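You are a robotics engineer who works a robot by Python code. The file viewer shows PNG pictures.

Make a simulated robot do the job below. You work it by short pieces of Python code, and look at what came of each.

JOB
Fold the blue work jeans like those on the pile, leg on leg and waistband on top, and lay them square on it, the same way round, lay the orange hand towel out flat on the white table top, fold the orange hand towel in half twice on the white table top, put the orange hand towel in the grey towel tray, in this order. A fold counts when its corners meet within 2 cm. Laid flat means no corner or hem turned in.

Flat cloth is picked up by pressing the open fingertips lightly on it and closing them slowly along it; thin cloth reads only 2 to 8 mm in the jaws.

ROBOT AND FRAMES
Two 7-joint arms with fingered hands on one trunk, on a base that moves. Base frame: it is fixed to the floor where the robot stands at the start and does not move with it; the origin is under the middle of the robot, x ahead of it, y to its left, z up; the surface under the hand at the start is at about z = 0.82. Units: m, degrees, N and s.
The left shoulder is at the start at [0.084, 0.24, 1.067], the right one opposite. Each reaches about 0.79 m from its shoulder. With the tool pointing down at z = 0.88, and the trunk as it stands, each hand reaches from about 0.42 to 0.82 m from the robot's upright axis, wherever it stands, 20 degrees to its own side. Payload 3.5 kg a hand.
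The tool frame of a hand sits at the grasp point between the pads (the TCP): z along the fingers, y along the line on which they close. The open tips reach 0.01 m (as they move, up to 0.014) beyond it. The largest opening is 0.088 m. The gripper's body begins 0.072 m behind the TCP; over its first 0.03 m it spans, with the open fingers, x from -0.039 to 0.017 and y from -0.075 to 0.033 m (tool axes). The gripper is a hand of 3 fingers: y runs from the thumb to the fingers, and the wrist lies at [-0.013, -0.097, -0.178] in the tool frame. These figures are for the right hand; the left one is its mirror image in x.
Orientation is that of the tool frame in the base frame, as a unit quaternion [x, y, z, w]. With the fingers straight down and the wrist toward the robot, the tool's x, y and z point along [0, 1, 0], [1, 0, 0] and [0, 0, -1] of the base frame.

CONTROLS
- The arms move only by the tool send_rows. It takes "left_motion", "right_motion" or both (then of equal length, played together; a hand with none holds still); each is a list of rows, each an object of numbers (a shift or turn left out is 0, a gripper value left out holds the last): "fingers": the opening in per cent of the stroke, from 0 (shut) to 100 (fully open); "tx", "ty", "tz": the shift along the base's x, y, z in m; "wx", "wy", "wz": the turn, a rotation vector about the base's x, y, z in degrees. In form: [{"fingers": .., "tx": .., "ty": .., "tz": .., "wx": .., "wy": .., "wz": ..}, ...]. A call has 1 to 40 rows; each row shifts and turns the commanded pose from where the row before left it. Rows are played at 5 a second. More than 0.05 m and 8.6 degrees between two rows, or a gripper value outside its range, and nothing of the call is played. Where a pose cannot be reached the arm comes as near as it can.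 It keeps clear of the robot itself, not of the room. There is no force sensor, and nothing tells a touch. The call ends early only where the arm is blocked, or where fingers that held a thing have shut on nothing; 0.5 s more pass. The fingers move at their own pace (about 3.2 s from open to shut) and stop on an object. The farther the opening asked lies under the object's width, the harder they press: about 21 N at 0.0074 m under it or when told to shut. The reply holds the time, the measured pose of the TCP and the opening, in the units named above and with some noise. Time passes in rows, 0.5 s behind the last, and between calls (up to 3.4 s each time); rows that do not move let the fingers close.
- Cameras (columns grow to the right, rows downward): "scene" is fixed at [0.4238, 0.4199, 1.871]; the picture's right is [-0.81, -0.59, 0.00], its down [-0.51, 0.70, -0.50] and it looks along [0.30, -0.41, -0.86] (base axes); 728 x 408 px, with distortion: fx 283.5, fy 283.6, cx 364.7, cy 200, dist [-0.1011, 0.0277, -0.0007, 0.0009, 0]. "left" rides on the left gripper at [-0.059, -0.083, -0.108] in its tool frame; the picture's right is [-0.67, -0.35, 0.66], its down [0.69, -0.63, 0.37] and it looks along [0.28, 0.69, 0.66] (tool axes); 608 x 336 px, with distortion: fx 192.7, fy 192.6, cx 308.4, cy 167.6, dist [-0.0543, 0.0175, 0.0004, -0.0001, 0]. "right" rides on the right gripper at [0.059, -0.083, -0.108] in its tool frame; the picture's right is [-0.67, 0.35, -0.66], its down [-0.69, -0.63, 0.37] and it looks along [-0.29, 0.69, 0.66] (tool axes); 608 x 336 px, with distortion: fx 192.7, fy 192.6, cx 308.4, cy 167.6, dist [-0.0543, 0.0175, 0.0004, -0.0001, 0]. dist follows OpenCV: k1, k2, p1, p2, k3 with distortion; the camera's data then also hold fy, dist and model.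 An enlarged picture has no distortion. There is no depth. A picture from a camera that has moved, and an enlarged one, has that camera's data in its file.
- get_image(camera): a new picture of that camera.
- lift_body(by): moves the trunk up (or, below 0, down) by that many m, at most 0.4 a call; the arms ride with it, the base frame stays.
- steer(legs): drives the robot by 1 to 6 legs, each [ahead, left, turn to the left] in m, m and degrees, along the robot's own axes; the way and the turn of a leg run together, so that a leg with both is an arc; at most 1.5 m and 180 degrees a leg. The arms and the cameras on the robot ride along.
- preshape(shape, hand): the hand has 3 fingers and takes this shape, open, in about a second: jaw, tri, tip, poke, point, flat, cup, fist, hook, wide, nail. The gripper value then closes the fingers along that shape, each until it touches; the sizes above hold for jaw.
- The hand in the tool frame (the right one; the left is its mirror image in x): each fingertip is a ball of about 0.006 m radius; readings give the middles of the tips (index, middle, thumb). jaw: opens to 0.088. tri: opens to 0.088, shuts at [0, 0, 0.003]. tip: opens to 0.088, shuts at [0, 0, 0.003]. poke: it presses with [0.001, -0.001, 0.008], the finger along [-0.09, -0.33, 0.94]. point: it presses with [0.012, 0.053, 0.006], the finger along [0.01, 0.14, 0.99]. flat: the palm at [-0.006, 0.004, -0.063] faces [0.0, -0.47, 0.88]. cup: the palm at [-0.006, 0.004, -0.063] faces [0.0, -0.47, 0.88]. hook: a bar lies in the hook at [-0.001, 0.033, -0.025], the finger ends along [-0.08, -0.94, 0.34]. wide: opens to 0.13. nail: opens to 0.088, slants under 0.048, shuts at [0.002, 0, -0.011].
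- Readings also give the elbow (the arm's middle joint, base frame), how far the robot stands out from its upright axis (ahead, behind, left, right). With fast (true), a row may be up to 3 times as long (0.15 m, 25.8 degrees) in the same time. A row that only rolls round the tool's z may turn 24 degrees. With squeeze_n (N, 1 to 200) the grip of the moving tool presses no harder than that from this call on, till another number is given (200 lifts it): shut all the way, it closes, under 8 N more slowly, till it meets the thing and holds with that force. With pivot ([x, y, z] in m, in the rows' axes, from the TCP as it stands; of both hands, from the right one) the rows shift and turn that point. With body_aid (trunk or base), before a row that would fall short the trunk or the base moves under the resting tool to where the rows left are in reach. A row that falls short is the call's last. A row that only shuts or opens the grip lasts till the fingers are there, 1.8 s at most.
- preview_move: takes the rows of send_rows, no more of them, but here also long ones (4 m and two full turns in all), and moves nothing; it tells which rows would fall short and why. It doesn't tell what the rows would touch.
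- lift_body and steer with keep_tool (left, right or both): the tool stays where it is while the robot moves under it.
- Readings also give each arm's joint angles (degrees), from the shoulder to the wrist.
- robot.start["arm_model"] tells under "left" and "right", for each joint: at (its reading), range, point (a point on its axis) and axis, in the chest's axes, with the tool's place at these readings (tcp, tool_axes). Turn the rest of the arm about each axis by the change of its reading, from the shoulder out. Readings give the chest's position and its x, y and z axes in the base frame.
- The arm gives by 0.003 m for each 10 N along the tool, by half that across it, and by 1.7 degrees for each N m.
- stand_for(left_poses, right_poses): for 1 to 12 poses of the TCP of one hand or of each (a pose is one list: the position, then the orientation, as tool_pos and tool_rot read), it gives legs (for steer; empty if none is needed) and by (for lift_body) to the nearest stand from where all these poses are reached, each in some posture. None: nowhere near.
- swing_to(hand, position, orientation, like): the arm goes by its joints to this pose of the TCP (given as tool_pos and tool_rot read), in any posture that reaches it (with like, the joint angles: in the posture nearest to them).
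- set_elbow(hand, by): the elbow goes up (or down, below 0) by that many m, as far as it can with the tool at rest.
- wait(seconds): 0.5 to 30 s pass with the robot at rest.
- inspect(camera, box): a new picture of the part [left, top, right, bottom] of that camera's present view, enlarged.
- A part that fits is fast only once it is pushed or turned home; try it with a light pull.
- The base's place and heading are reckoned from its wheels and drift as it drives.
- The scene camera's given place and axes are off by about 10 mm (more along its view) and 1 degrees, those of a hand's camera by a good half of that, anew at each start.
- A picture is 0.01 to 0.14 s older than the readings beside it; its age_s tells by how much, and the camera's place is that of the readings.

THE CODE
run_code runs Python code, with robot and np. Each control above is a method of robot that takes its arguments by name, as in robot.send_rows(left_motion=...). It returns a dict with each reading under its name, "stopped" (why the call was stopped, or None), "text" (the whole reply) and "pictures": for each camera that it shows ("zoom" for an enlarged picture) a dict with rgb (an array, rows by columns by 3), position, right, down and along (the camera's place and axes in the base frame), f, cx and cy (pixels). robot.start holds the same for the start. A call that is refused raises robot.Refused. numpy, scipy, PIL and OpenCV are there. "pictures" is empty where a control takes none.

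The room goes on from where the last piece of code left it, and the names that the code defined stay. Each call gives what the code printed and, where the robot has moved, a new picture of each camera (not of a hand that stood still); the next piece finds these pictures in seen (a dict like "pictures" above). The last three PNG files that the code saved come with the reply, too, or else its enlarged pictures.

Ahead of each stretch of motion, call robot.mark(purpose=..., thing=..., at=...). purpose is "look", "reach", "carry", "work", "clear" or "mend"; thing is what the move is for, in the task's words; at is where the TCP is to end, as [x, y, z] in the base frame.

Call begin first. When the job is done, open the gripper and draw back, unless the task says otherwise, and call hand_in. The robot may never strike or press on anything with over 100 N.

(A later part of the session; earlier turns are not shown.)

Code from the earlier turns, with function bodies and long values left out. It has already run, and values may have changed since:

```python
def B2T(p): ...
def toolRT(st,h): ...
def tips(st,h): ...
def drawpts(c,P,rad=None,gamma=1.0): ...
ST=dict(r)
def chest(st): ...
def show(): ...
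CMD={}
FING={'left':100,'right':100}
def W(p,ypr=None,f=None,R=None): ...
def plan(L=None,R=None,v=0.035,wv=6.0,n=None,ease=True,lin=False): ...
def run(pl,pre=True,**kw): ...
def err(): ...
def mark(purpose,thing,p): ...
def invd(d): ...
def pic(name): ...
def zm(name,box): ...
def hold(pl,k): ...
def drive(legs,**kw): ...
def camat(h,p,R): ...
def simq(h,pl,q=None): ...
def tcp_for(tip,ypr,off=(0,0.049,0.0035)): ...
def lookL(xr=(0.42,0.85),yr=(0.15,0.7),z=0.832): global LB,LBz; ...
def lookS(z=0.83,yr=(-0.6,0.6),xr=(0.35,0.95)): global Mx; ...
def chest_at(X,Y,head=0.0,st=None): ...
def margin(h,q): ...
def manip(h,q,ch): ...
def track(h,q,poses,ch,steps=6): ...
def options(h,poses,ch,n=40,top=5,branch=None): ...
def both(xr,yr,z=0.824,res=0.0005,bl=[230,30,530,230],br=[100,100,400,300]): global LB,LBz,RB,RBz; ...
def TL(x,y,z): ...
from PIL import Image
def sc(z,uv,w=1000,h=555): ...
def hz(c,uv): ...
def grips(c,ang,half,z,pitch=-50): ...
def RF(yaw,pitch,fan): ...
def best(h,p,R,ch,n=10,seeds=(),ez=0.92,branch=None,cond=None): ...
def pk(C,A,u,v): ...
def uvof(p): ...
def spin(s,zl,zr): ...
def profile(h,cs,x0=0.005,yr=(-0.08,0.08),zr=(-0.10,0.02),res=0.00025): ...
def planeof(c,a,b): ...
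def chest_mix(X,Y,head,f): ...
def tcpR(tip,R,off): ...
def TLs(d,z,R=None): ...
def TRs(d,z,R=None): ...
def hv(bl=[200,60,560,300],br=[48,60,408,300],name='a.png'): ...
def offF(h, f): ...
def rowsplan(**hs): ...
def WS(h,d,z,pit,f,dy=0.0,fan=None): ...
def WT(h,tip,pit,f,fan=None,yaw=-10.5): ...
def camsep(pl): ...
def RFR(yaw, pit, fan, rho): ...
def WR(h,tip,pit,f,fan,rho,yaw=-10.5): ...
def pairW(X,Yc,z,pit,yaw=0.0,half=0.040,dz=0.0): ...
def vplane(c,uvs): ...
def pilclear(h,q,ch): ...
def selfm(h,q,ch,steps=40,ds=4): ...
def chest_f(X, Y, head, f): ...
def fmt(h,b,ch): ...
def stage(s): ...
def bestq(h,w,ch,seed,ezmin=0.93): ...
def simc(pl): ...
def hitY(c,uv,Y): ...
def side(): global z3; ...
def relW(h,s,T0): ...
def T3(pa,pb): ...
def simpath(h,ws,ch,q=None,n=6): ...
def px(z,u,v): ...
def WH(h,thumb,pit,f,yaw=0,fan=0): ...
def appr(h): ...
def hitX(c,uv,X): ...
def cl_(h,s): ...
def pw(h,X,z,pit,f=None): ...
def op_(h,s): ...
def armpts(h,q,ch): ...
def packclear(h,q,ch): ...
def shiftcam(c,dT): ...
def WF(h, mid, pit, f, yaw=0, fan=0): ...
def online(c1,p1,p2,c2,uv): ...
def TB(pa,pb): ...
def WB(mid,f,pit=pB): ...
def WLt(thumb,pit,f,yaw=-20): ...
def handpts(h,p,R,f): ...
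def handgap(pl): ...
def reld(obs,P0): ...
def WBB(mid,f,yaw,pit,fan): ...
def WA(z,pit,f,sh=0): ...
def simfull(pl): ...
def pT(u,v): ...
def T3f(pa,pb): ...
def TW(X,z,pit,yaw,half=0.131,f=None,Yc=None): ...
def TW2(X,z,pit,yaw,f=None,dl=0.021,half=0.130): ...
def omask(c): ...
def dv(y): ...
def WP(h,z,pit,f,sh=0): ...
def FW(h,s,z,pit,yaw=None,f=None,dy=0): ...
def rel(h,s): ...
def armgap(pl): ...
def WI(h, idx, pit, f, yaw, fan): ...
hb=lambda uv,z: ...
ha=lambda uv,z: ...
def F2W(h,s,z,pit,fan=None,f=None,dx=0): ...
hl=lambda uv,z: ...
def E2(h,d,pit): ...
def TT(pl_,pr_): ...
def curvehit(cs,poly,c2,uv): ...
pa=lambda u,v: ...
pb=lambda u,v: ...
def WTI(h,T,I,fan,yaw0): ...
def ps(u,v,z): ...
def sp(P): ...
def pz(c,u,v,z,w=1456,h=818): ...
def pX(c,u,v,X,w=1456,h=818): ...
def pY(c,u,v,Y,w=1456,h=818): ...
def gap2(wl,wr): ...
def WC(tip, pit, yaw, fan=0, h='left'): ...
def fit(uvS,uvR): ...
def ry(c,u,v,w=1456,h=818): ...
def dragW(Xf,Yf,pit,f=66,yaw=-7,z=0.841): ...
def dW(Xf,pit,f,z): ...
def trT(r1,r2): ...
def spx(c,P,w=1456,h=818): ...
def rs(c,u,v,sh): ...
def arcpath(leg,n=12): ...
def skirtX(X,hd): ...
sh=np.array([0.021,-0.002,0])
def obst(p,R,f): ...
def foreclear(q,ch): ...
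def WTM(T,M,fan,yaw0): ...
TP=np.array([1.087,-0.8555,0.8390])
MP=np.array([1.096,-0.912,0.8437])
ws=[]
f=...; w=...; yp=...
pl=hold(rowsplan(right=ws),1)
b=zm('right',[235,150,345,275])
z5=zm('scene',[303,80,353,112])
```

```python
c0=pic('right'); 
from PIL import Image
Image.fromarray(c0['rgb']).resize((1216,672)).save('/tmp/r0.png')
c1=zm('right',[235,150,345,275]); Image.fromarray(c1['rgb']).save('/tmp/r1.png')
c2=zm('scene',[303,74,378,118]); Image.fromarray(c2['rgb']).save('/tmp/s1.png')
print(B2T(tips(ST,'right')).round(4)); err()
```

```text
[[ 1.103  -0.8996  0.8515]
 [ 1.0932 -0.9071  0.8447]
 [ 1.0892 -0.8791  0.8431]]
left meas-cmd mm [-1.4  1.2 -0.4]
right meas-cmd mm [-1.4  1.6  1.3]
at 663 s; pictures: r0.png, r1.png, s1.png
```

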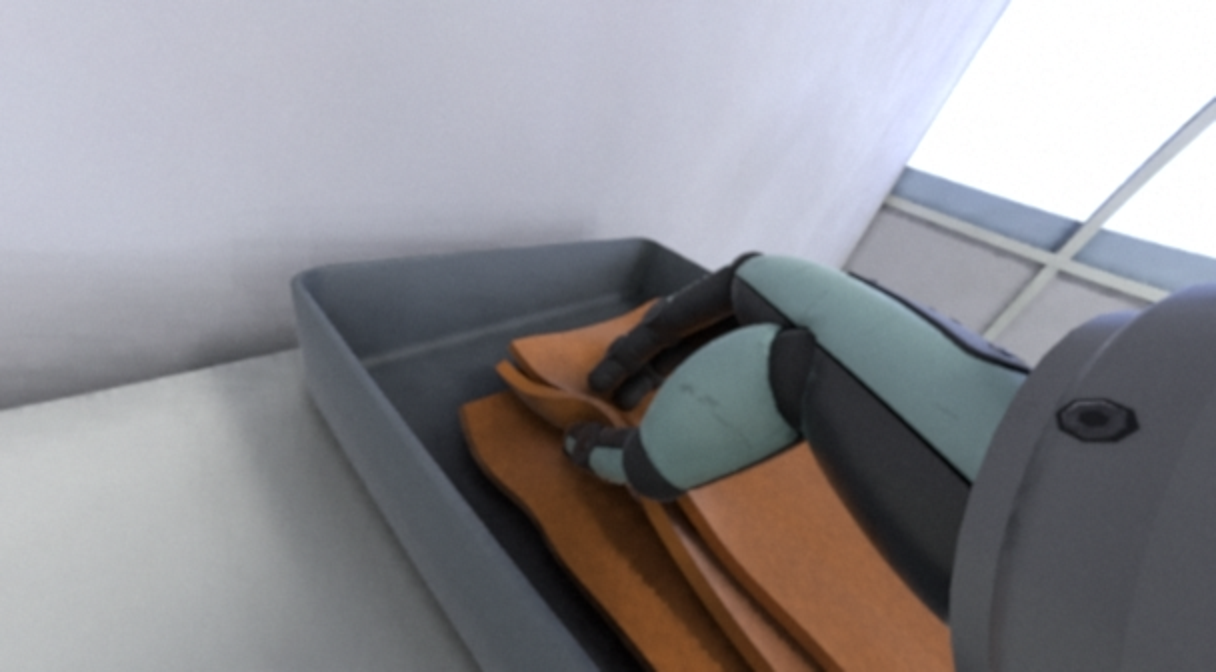

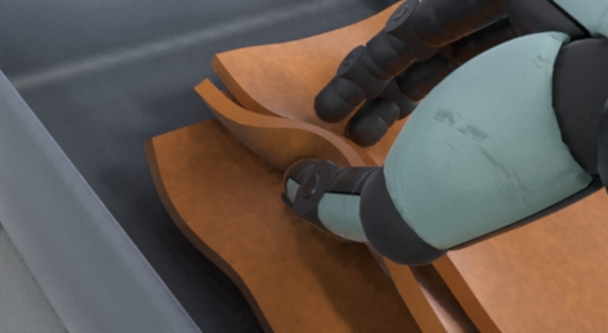

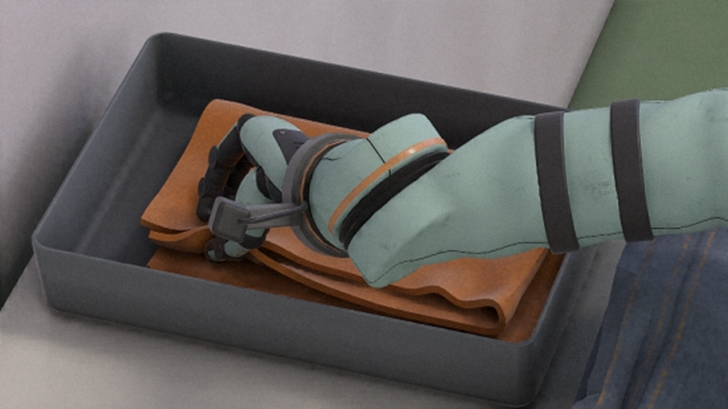

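```python
p0,R0=CMD['right']; f0=FING['right']
def midof(p,R,f): return B2T(p+R@np.array([-0.009,0.0062+0.0438*f/100,0.0031]))
def thof(p,R,f): return B2T(p+R@np.array([0,-0.007-0.043*f/100,0.0028]))
M0=midof(p0,R0,f0); print(M0,thof(p0,R0,f0))
ws=[]
for f,dz in [(21.5,0.0003),(15.5,0.0008),(9.5,0.0015)]:
    pT=M0+np.array([0,0,dz])-B2T(R0@np.array([-0.009,0.0062+0.0438*f/100,0.0031]))
    ws.append(W(pT,R=R0,f=f))
ws+= [W(pT,R=R0,f=4),W(pT,R=R0,f=0),W(pT,R=R0,f=0),W(pT,R=R0,f=0)]
ws+= [W(pT+[0,0,0.004],R=R0,f=0),W(pT+[0,0,0.009],R=R0,f=0),W(pT+[0,0,0.013],R=R0,f=0)]
mark('mend','orange hand towel',pT+[0,0,0.013])
pl=rowsplan(right=ws); r=run(pl,squeeze_n=14); show(); err(); print(B2T(tips(ST,'right')).round(4))
c1=zm('right',[235,150,345,275]); Image.fromarray(c1['rgb']).save('/tmp/r1.png')
c2=zm('scene',[303,74,378,118]); Image.fromarray(c2['rgb']).save('/tmp/s1.png')
```

```text
[ 1.09600006 -0.91200118  0.84370022] [ 1.087975 -0.875     0.8392  ]
t 666.2 base (array([ 0.1636, -0.6916]), np.float64(50.3)) chest z 1.1298
left [ 0.3188 -0.1447  0.9507] ypr [ 50.1  -8.3 -32.3] gap 0.0258 q [38, 84, -39, 121, 55, -20, 38] elb [-0.13 -0.23  1.1 ] 
    tips [[-0.005, 0.0196, 0.0039], [0.0092, 0.0186, 0.0023], [-0.0003, -0.0189, 0.0016]]
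right [ 1.0959 -0.8968  0.8634] ypr [-20.5  -0.2  -0.2] gap 0.0078 q [31, 67, -8, 39, 26, -64, 130] elb [ 0.67 -0.87  1.03] 
    tips [[0.0066, 0.0083, 0.003], [-0.0081, 0.0091, 0.0018], [0.0022, -0.0064, 0.0011]]
left meas-cmd mm [-1.3  1.  -0.4]
right meas-cmd mm [-0.9  2.   0.7]
[[ 1.1056 -0.901   0.8664]
 [ 1.0945 -0.9085  0.8601]
 [ 1.0956 -0.89    0.862 ]]
at 666 s; pictures: scene, right, r1.png, s1.png
```

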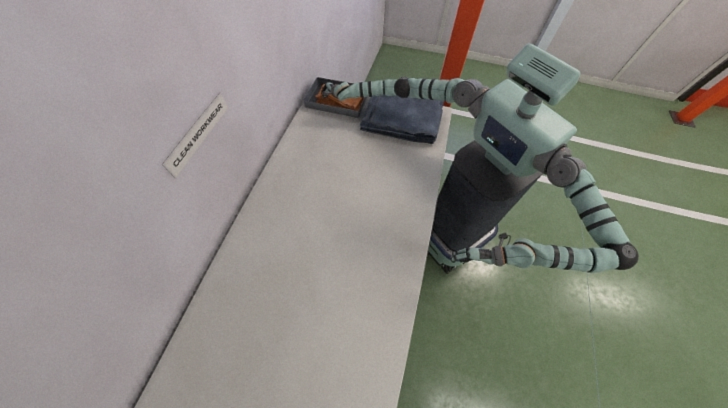

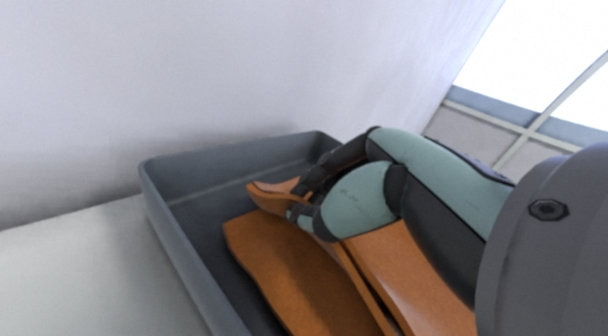

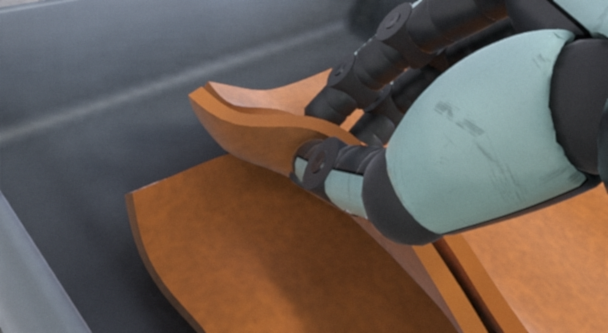

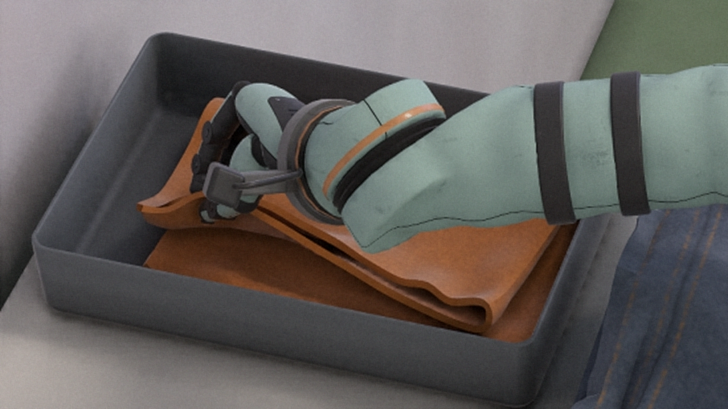

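```python
RM=R0.copy()
R0=np.array([[0,1,0],[1,0,0],[0,0,-1.]])
show()
print(np.abs(RF(-66,0,32)-RM).max())
cA=zm('right',[215,150,365,300]); Image.fromarray(cA['rgb']).resize((1456,818)).save('/tmp/r1.png')
cS=zm('scene',[303,74,378,118]); Image.fromarray(cS['rgb']).resize((1456,818)).save('/tmp/s1.png')
print(cA['rgb'].shape,cS['rgb'].shape)
```

```text
t 666.2 base (array([ 0.1636, -0.6916]), np.float64(50.3)) chest z 1.1298
left [ 0.3188 -0.1447  0.9507] ypr [14.1 30.2 -0.1] gap 0.0258 q [38, 84, -39, 121, 55, -20, 38] elb [-0.13 -0.23  1.1 ] 
    tips [[-0.005, 0.0196, 0.0039], [0.0092, 0.0186, 0.0023], [-0.0003, -0.0189, 0.0016]]
right [ 1.0959 -0.8968  0.8634] ypr [-57.7  17.1  30.6] gap 0.0078 q [31, 67, -8, 39, 26, -64, 130] elb [ 0.67 -0.87  1.03] 
    tips [[0.0066, 0.0083, 0.003], [-0.0081, 0.0091, 0.0018], [0.0022, -0.0064, 0.0011]]
0.25266107541091465
(333, 608, 3) (409, 728, 3)
at 666 s; pictures: r1.png, s1.png
```

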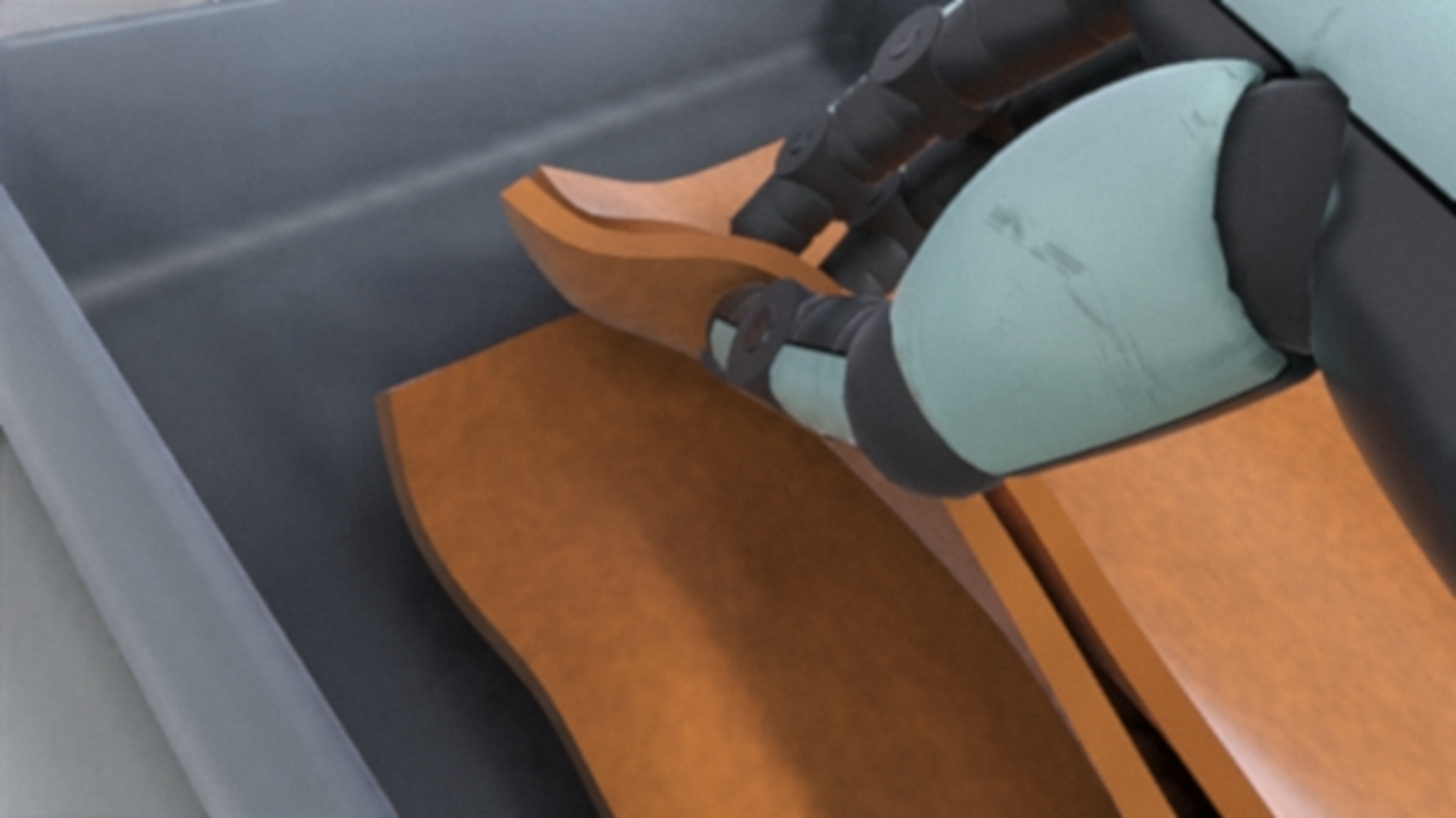

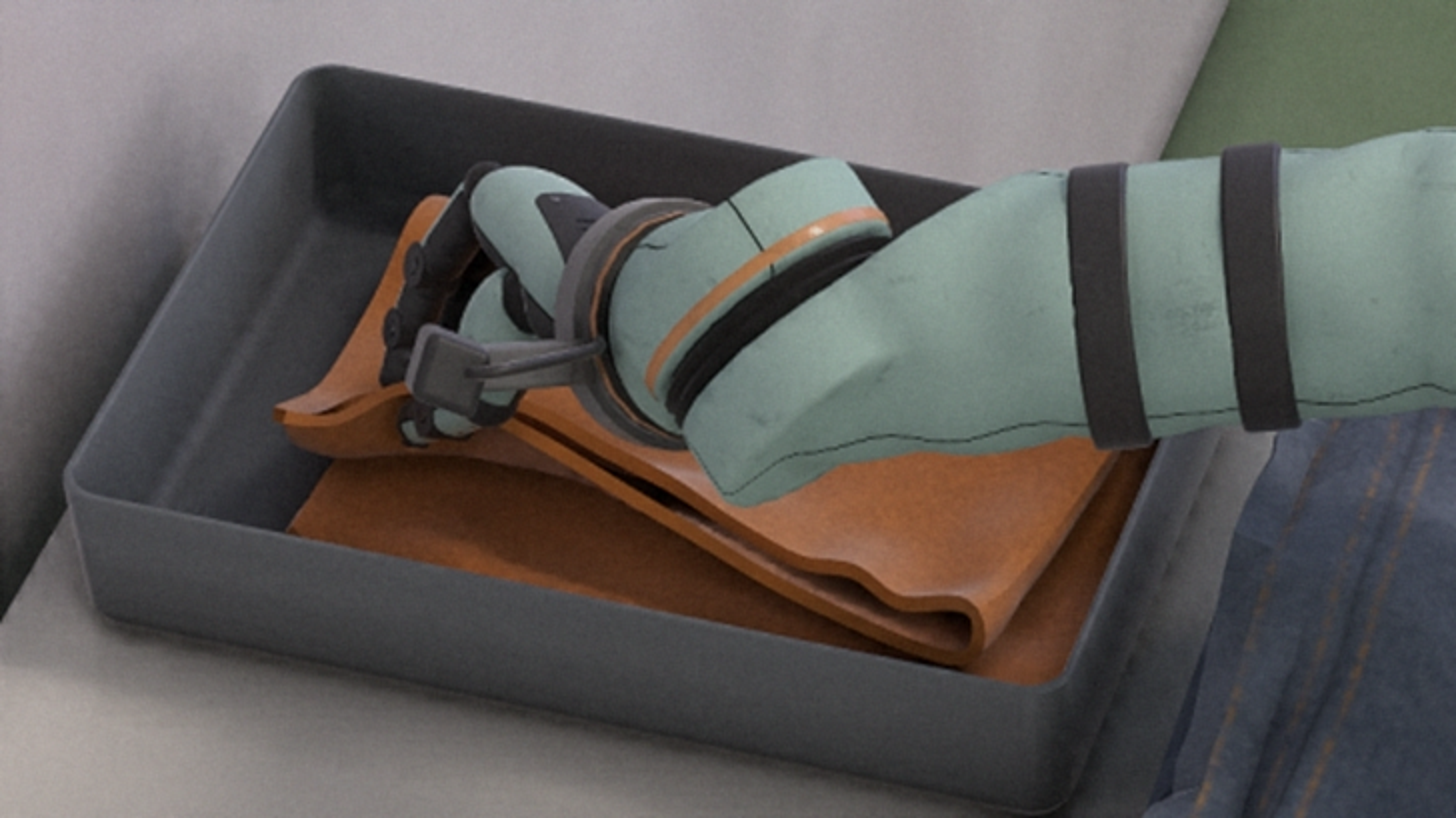

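```python
print('L2 corner',pz(cA,380,397,0.830))
print('L3 corner',trT(ry(cA,505,192),rs(cS,277,412,sh)))
print('L4 corner',trT(ry(cA,542,167),rs(cS,279,405,sh)))
for z in (0.835,0.84,0.845): print(z,'loop outer bottom',pz(cS,975,662,z)+sh,'loop outer',pz(cS,985,635,z)+sh)
print('lower near edge',pz(cS,1065,672,0.830)+sh,pz(cS,1145,455,0.83)+sh,'upper near edge',pz(cS,1115,455,0.842)+sh)
print('spine far',pz(cS,432,197,0.84)+sh)
print('L2 far edge',pz(cS,290,530,0.83)+sh,pz(cS,330,462,0.83)+sh)
print('L2 left edge',[pz(cA,u,v,0.83)[:2] for u,v in [(410,530),(470,620),(545,710),(600,815)]])
print(obst(*CMD['right'],0))
```

```text
L2 corner [ 1.134  -0.8578  0.83  ]
L3 corner (array([ 1.1340747 , -0.87493041,  0.86400305]), np.float64(0.0029427597151540637))
L4 corner (array([ 1.13808899, -0.88435309,  0.86019396]), np.float64(0.0002478668801180276))
0.835 loop outer bottom [ 0.9155 -0.8614  0.835 ] loop outer [ 0.9158 -0.8732  0.835 ]
0.84 loop outer bottom [ 0.9138 -0.8561  0.84  ] loop outer [ 0.9141 -0.8678  0.84  ]
0.845 loop outer bottom [ 0.9121 -0.8508  0.845 ] loop outer [ 0.9124 -0.8624  0.845 ]
lower near edge [ 0.8903 -0.8698  0.83  ] [ 0.8922 -0.9674  0.83  ] upper near edge [ 0.8972 -0.9511  0.842 ]
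spine far [ 1.1366 -1.0109  0.84  ]
L2 far edge [ 1.1325 -0.866   0.83  ] [ 1.1311 -0.8977  0.83  ]
L2 left edge [array([ 1.1126, -0.8504]), array([ 1.0975, -0.8499]), array([ 1.0827, -0.8507]), array([ 1.0696, -0.8489])]
{'jeans': (0.054, 10), 'near': (0.08, 10), 'far': (0.065, 0), 'left': (0.035, 8), 'right': (0.091, 2)}
at 666 s; pictures: none, as the robot has not moved
```

```python
def look(boxr=[215,150,365,300],boxs=[303,74,378,118]):
    global cA,cS
    cA=zm('right',boxr); Image.fromarray(cA['rgb']).resize((1456,818)).save('/tmp/r1.png')
    cS=zm('scene',boxs); Image.fromarray(cS['rgb']).resize((1456,818)).save('/tmp/s1.png')
pc=B2T(CMD['right'][0]); print(pc)
w=W(pc+[-0.018,0.020,0.006],R=RF(-60,16,32),f=0)
pl=plan(R=[w],v=0.005,wv=3)
print(len(pl['right']['rows']),obst(w['p'],w['R'],0),simc(pl)[-1],foreclear(simq('right',pl)[-1][0],chest(ST)))
mark('mend','orange hand towel',B2T(w['p']))
r=run(pl); show(); err(); look()
```

```text
[ 1.09672201 -0.89870365  0.86274059]
8 {'jeans': (0.035, 10), 'near': (0.07, 10), 'far': (0.082, 0), 'left': (0.027, 8), 'right': (0.112, 2)} (np.float64(0.26), 40, np.float64(0.0)) 0.072
t 668.2 base (array([ 0.1636, -0.6916]), np.float64(50.3)) chest z 1.1286
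left [ 0.3189 -0.1448  0.9507] ypr [14.1 30.2 -0.1] gap 0.0258 q [38, 84, -39, 121, 55, -20, 39] elb [-0.13 -0.23  1.1 ] 
    tips [[-0.005, 0.0196, 0.0039], [0.0092, 0.0186, 0.0023], [-0.0003, -0.0189, 0.0016]]
right [ 1.0778 -0.8764  0.8694] ypr [-50.4  18.8  30.6] gap 0.0076 q [20, 71, -6, 56, 31, -68, 134] elb [ 0.65 -0.91  1.03] 
    tips [[0.0066, 0.0083, 0.003], [-0.0085, 0.0087, 0.0016], [0.0022, -0.0064, 0.0011]]
left meas-cmd mm [-1.3  0.9 -0.4]
right meas-cmd mm [-0.9  2.3  0.7]
at 668 s; pictures: scene, right, r1.png, s1.png
```

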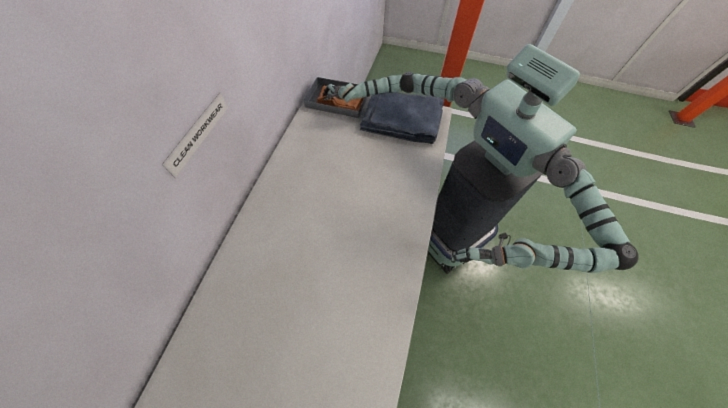

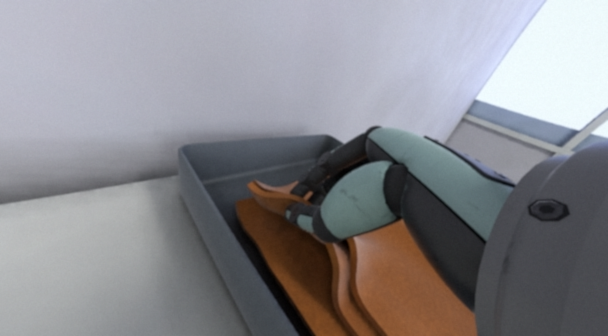

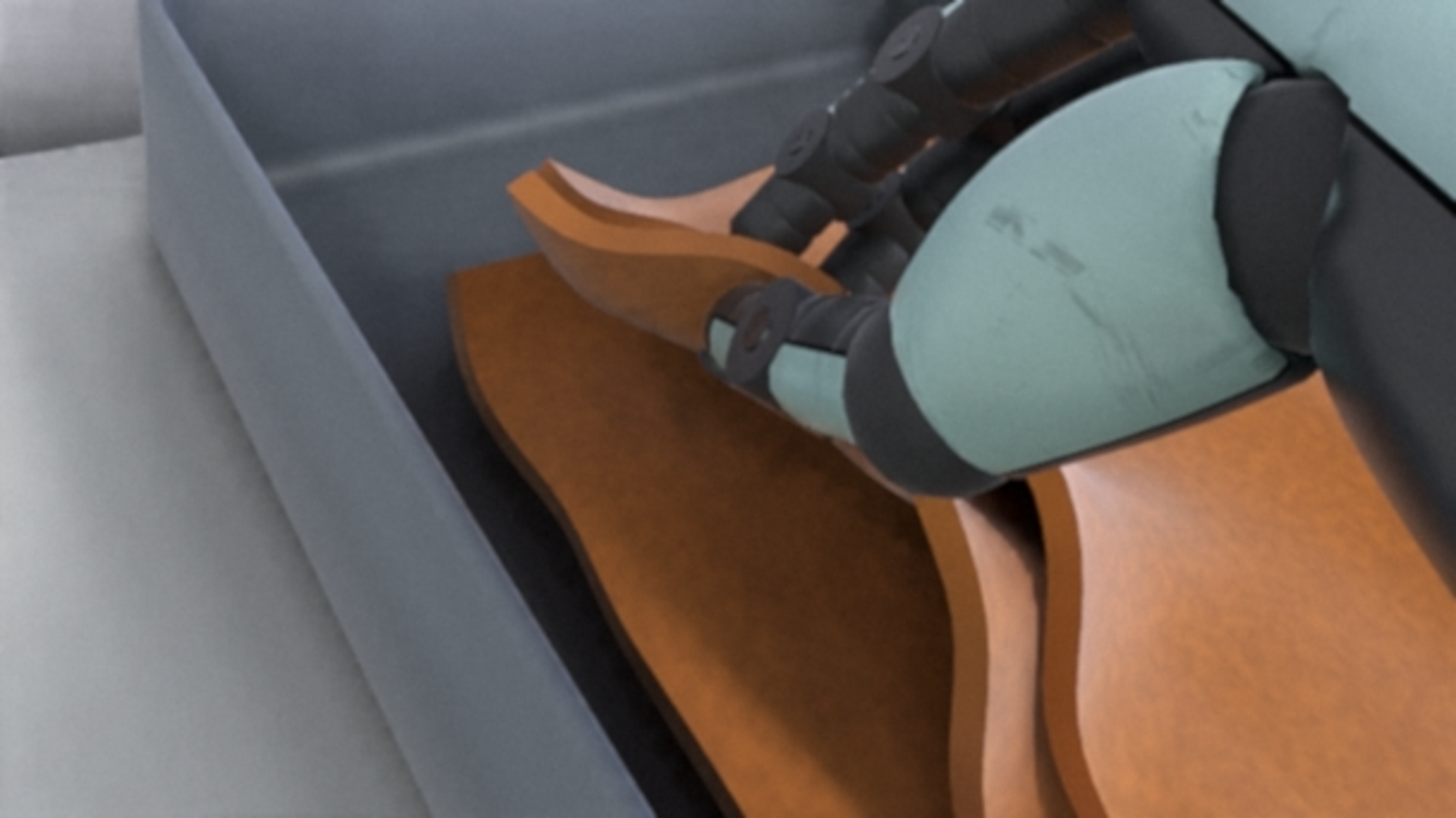

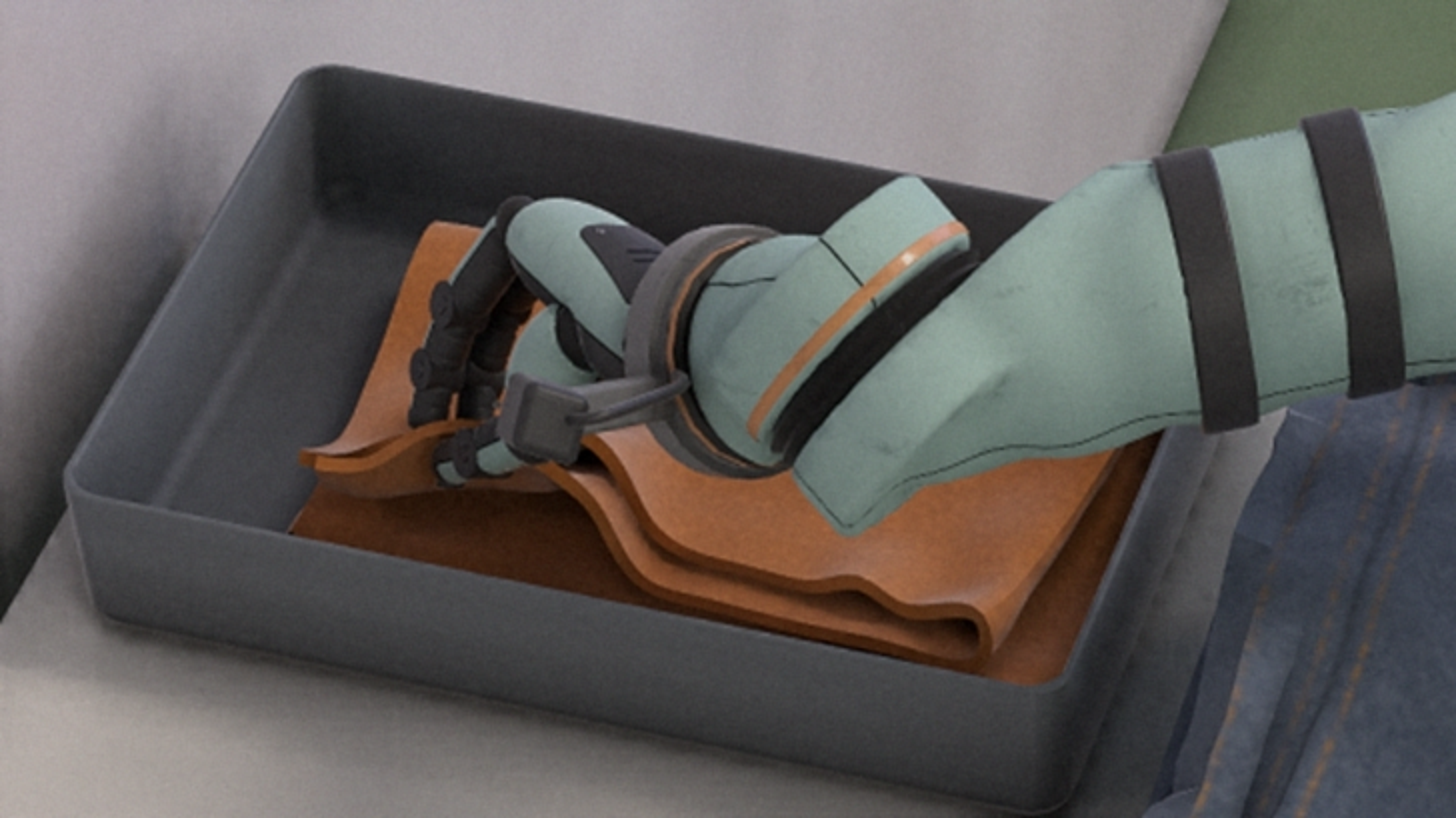

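```python
print('L2 corner',pz(cA,452,275,0.830))
print('L3 corner',trT(ry(cA,512,186),rs(cS,302,458,sh)))
print('L4 corner',trT(ry(cA,549,160),rs(cS,301,450,sh)))
for z in (0.835,0.84,0.845): print(z,'loop outer',pz(cS,994,640,z)+sh)
print('upper near edge',pz(cS,1115,455,0.842)+sh)
print('spine far',pz(cS,435,225,0.84)+sh)
print('L2 far edge',pz(cS,290,530,0.83)+sh,pz(cS,318,487,0.83)+sh)
print('L2 left edge',[pz(cA,u,v,0.83)[:2] for u,v in [(470,385),(560,510),(620,630),(735,815)]])
print('L3 edge',[ (pz(cS,u,v,0.835)+sh)[:2].round(3) for u,v in [(650,590),(750,615),(850,642),(950,665)]])
print('L4 edge',[ (pz(cS,u,v,0.840)+sh)[:2].round(3) for u,v in [(690,555),(780,578),(900,610)]])
cB=zm('right',[235,230,435,336]); Image.fromarray(cB['rgb']).resize((1456,818)).save('/tmp/r2.png')
```

```text
L2 corner [ 1.1366 -0.8574  0.83  ]
L3 corner (array([ 1.11865088, -0.85506793,  0.8662544 ]), np.float64(0.0035197859517130162))
L4 corner (array([ 1.12293657, -0.86345571,  0.86378345]), np.float64(0.0001351291304459085))
0.835 loop outer [ 0.9126 -0.8718  0.835 ]
0.84 loop outer [ 0.911  -0.8665  0.84  ]
0.845 loop outer [ 0.9093 -0.8611  0.845 ]
upper near edge [ 0.8972 -0.9511  0.842 ]
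spine far [ 1.1312 -0.9984  0.84  ]
L2 far edge [ 1.1325 -0.866   0.83  ] [ 1.1308 -0.8862  0.83  ]
L2 left edge [array([ 1.1125, -0.8491]), array([ 1.0855, -0.8501]), array([ 1.0655, -0.8479]), array([ 1.0388, -0.8474])]
L3 edge [array([ 1.017, -0.865]), array([ 0.986, -0.863]), array([ 0.954, -0.86 ]), array([ 0.922, -0.858])]
L4 edge [array([ 1.008, -0.877]), array([ 0.98 , -0.875]), array([ 0.941, -0.871])]
at 668 s; pictures: r2.png
```

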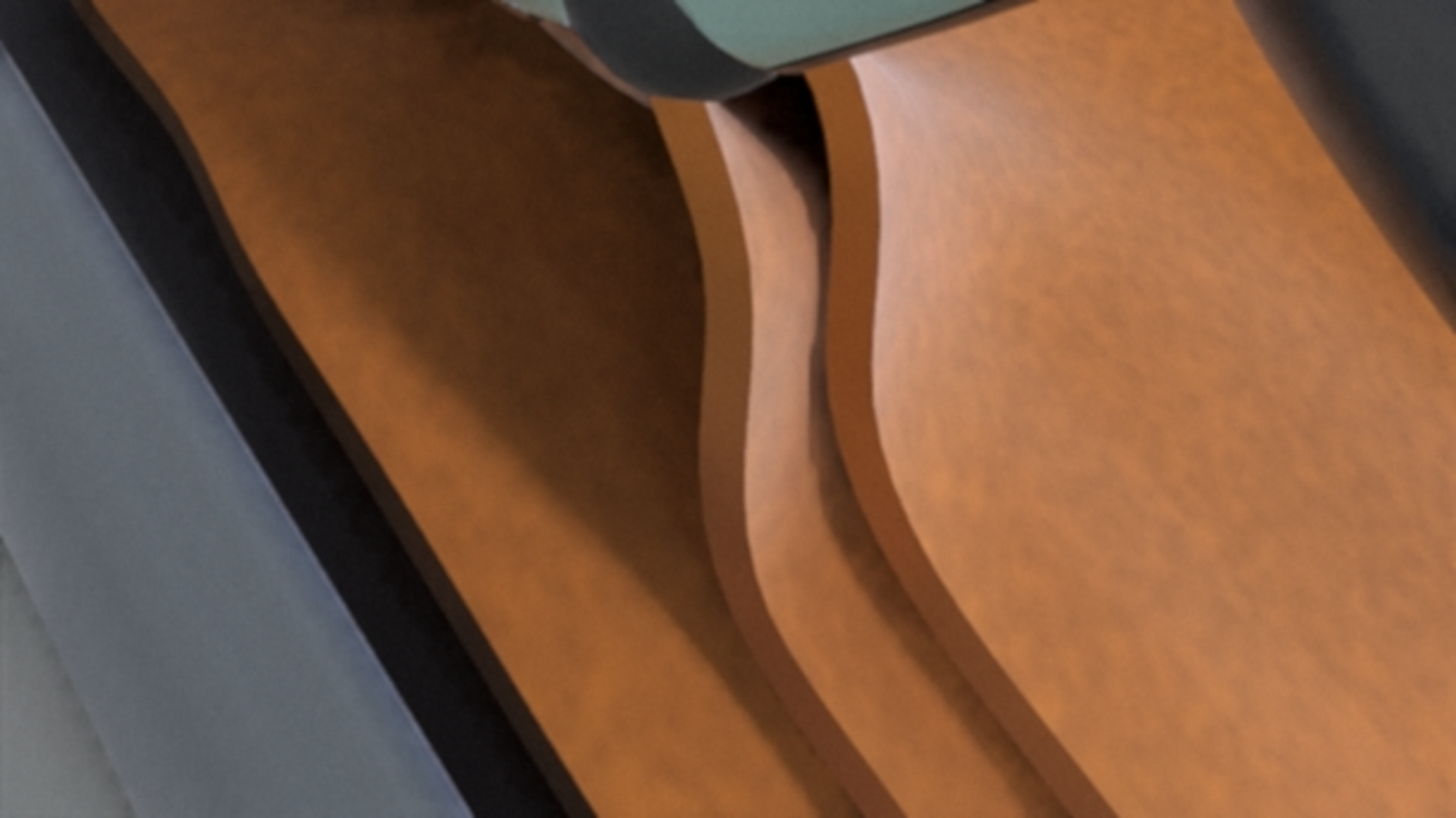

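```python
tp=B2T(tips(ST,'right')); print(tp.round(4))
pc=B2T(CMD['right'][0]); Rc=CMD['right'][1]
Mt=np.array([1.087,-0.8875,0.8455])      # measured target of the middle tip
Rn=RF(-64,14,32)
mloc=np.array(ST['right_fingertips'][1]); e=B2T(toolRT(ST,'right')[0]-CMD['right'][0])
pn=Mt-e-B2T(Rn@mloc)
w1=W(pn+[-0.003,0,0.008],R=Rn,f=0); w2=W(pn,R=Rn,f=0)
print(pn,obst(w2['p'],Rn,9))
Mc=Mt-e
ws=[]
for d,z in [(0.0245,0.8455),(0.030,0.846),(0.0355,0.847),(0.041,0.849),(0.046,0.851),(0.051,0.854)]:
    a=np.radians(-64-np.degrees(np.arcsin(0.0076/d)))
    Tt=np.array([Mc[0]-np.cos(a)*d,Mc[1]-np.sin(a)*d,z])
    w,yp,f=WTM(Tt,Mc,32,-64); ws.append(w); print(Tt.round(4),yp,f,obst(w['p'],w['R'],f))
```

```text
[[ 1.0879 -0.8795  0.8726]
 [ 1.0772 -0.8882  0.8662]
 [ 1.0768 -0.8698  0.8678]]
[ 1.08933079 -0.87819392  0.84842295] {'jeans': (0.038, 10), 'near': (0.064, 10), 'far': (0.07, 0), 'left': (0.013, 8), 'right': (0.103, 2)}
[ 1.0846 -0.8656  0.8455] [-64.3  10.8] 11.1 {'jeans': (0.045, 10), 'near': (0.073, 10), 'far': (0.071, 0), 'left': (0.015, 8), 'right': (0.103, 2)}
[ 1.082  -0.8604  0.846 ] [-64.3   7.7] 17.8 {'jeans': (0.05, 10), 'near': (0.079, 10), 'far': (0.071, 0), 'left': (0.016, 8), 'right': (0.101, 2)}
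[ 1.0796 -0.8553  0.847 ] [-64.2   4.7] 24.4 {'jeans': (0.055, 10), 'near': (0.085, 10), 'far': (0.071, 0), 'left': (0.017, 8), 'right': (0.099, 2)}
[ 1.0771 -0.8503  0.849 ] [-64.2   1.2] 31.1 {'jeans': (0.062, 10), 'near': (0.093, 10), 'far': (0.071, 0), 'left': (0.018, 7), 'right': (0.096, 2)}
[ 1.0749 -0.8457  0.851 ] [-64.2  -1.4] 37.2 {'jeans': (0.067, 10), 'near': (0.099, 10), 'far': (0.07, 0), 'left': (0.014, 7), 'right': (0.095, 2)}
[ 1.0727 -0.8412  0.854 ] [-64.1  -4.7] 43.6 {'jeans': (0.073, 10), 'near': (0.105, 9), 'far': (0.07, 0), 'left': (0.012, 7), 'right': (0.093, 2)}
at 668 s; pictures: none, as the robot has not moved
```

```python
mark('mend','orange hand towel',pn)
pl=plan(R=[w1,w2],v=0.005,wv=3); r=run(pl); err(); print(B2T(tips(ST,'right')).round(4))
pl=hold(rowsplan(right=ws[1:]),1); r=run(pl); show(); err(); print(B2T(tips(ST,'right')).round(4)); look()
```

```text
left meas-cmd mm [-1.6  1.1 -0.4]
right meas-cmd mm [-1.3  2.5  1.2]
[[ 1.0972 -0.8815  0.8513]
 [ 1.0869 -0.8868  0.8447]
 [ 1.0873 -0.8694  0.8458]]
t 671.8 base (array([ 0.1636, -0.6916]), np.float64(50.3)) chest z 1.1286
left [ 0.3188 -0.1448  0.9507] ypr [14.1 30.2 -0.1] gap 0.0258 q [38, 84, -39, 121, 55, -20, 39] elb [-0.13 -0.23  1.1 ] 
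    tips [[-0.005, 0.0196, 0.0039], [0.0092, 0.0186, 0.0023], [-0.0003, -0.0189, 0.0016]]
right [ 1.0814 -0.8629  0.8557] ypr [-66.8  -5.2  31.9] gap 0.041 q [29, 69, 0, 42, 48, -67, 120] elb [ 0.67 -0.88  1.03] 
    tips [[0.0048, 0.0247, 0.0045], [-0.0089, 0.0297, 0.0035], [-0.001, -0.0256, 0.0019]]
left meas-cmd mm [-1.4  0.9 -0.4]
right meas-cmd mm [-1.2  2.2  1.4]
[[ 1.0979 -0.8821  0.8525]
 [ 1.089  -0.8915  0.8458]
 [ 1.0703 -0.8397  0.8555]]
at 672 s; pictures: scene, right, r1.png, s1.png
```

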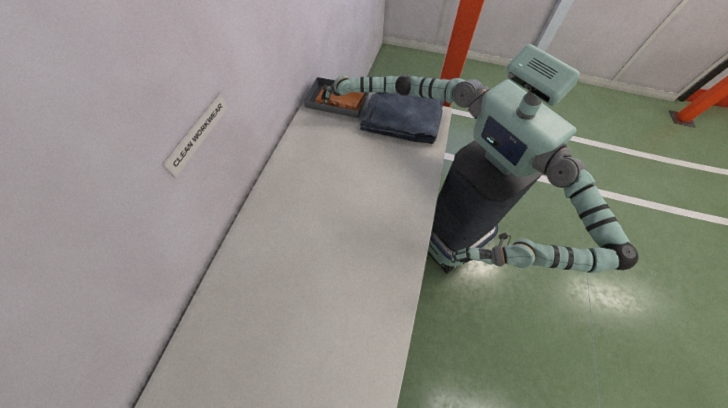

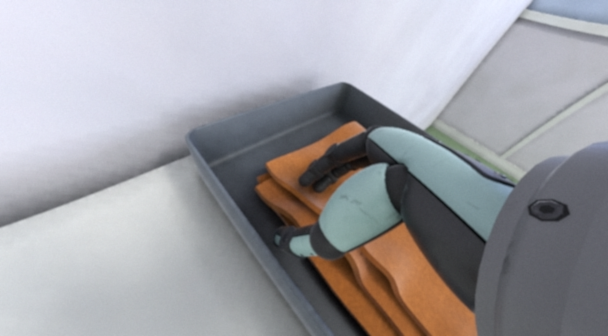

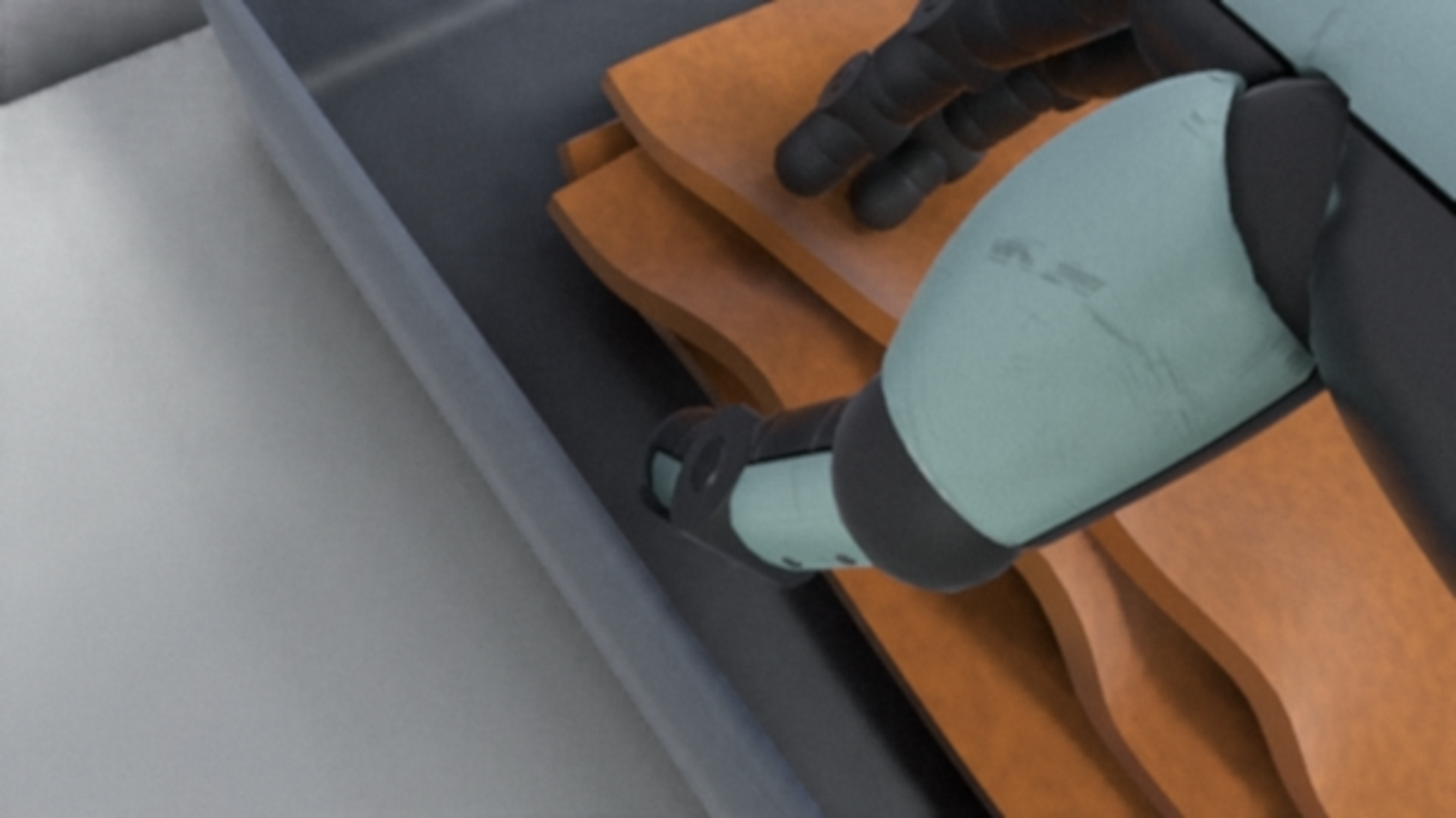

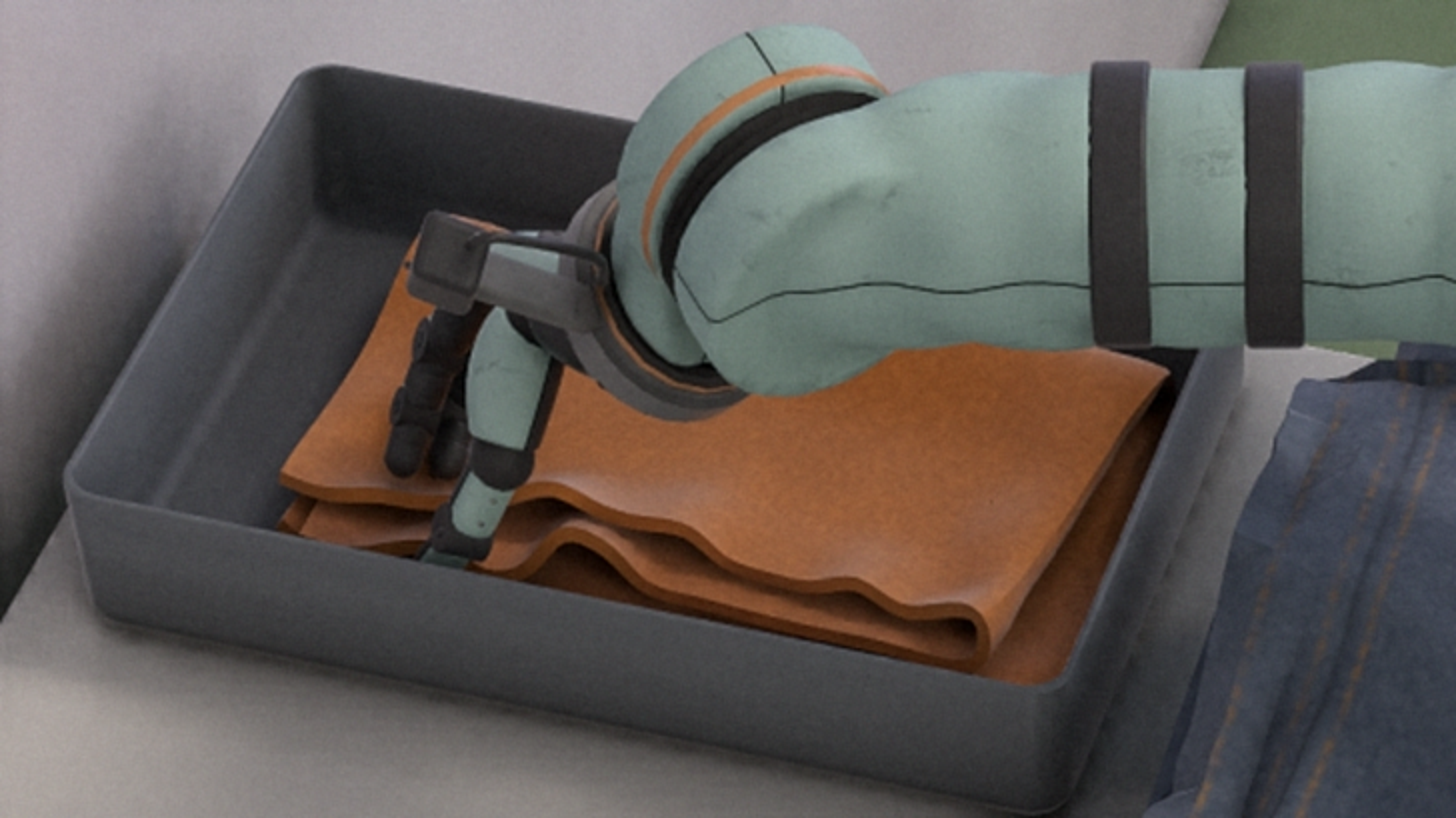

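```python
show()
cF=zm('right',[245,150,305,210]); Image.fromarray(cF['rgb']).resize((1456,818)).save('/tmp/r2.png')
cG=zm('scene',[312,92,340,110]); Image.fromarray(cG['rgb']).resize((1456,818)).save('/tmp/s2.png')
print('L2',pz(cA,560,148,0.830))
print('L3',pz(cA,552,198,0.835))
print('L4',pz(cA,606,72,0.841),trT(ry(cA,606,72),rs(cS,282,470,sh)))
for z in (0.835,0.84,0.845): print(z,'loop outer',pz(cS,992,640,z)+sh)
print('spine near',pz(cS,1168,370,0.842)+sh)
```

```text
t 671.8 base (array([ 0.1636, -0.6916]), np.float64(50.3)) chest z 1.1286
left [ 0.3188 -0.1448  0.9507] ypr [14.1 30.2 -0.1] gap 0.0258 q [38, 84, -39, 121, 55, -20, 39] elb [-0.13 -0.23  1.1 ] 
    tips [[-0.005, 0.0196, 0.0039], [0.0092, 0.0186, 0.0023], [-0.0003, -0.0189, 0.0016]]
right [ 1.0814 -0.8629  0.8557] ypr [-66.8  -5.2  31.9] gap 0.041 q [29, 69, 0, 42, 48, -67, 120] elb [ 0.67 -0.88  1.03] 
    tips [[0.0048, 0.0247, 0.0045], [-0.0089, 0.0297, 0.0035], [-0.001, -0.0256, 0.0019]]
L2 [ 1.1375 -0.8596  0.83  ]
L3 [ 1.1263 -0.8511  0.835 ]
L4 [ 1.14   -0.8713  0.841 ] (array([ 1.13126343, -0.86522964,  0.85326673]), np.float64(0.00027005893357449787))
0.835 loop outer [ 0.9132 -0.8717  0.835 ]
0.84 loop outer [ 0.9115 -0.8663  0.84  ]
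0.845 loop outer [ 0.9099 -0.8609  0.845 ]
spine near [ 0.8917 -0.9924  0.842 ]
at 672 s; pictures: r2.png, s2.png
```

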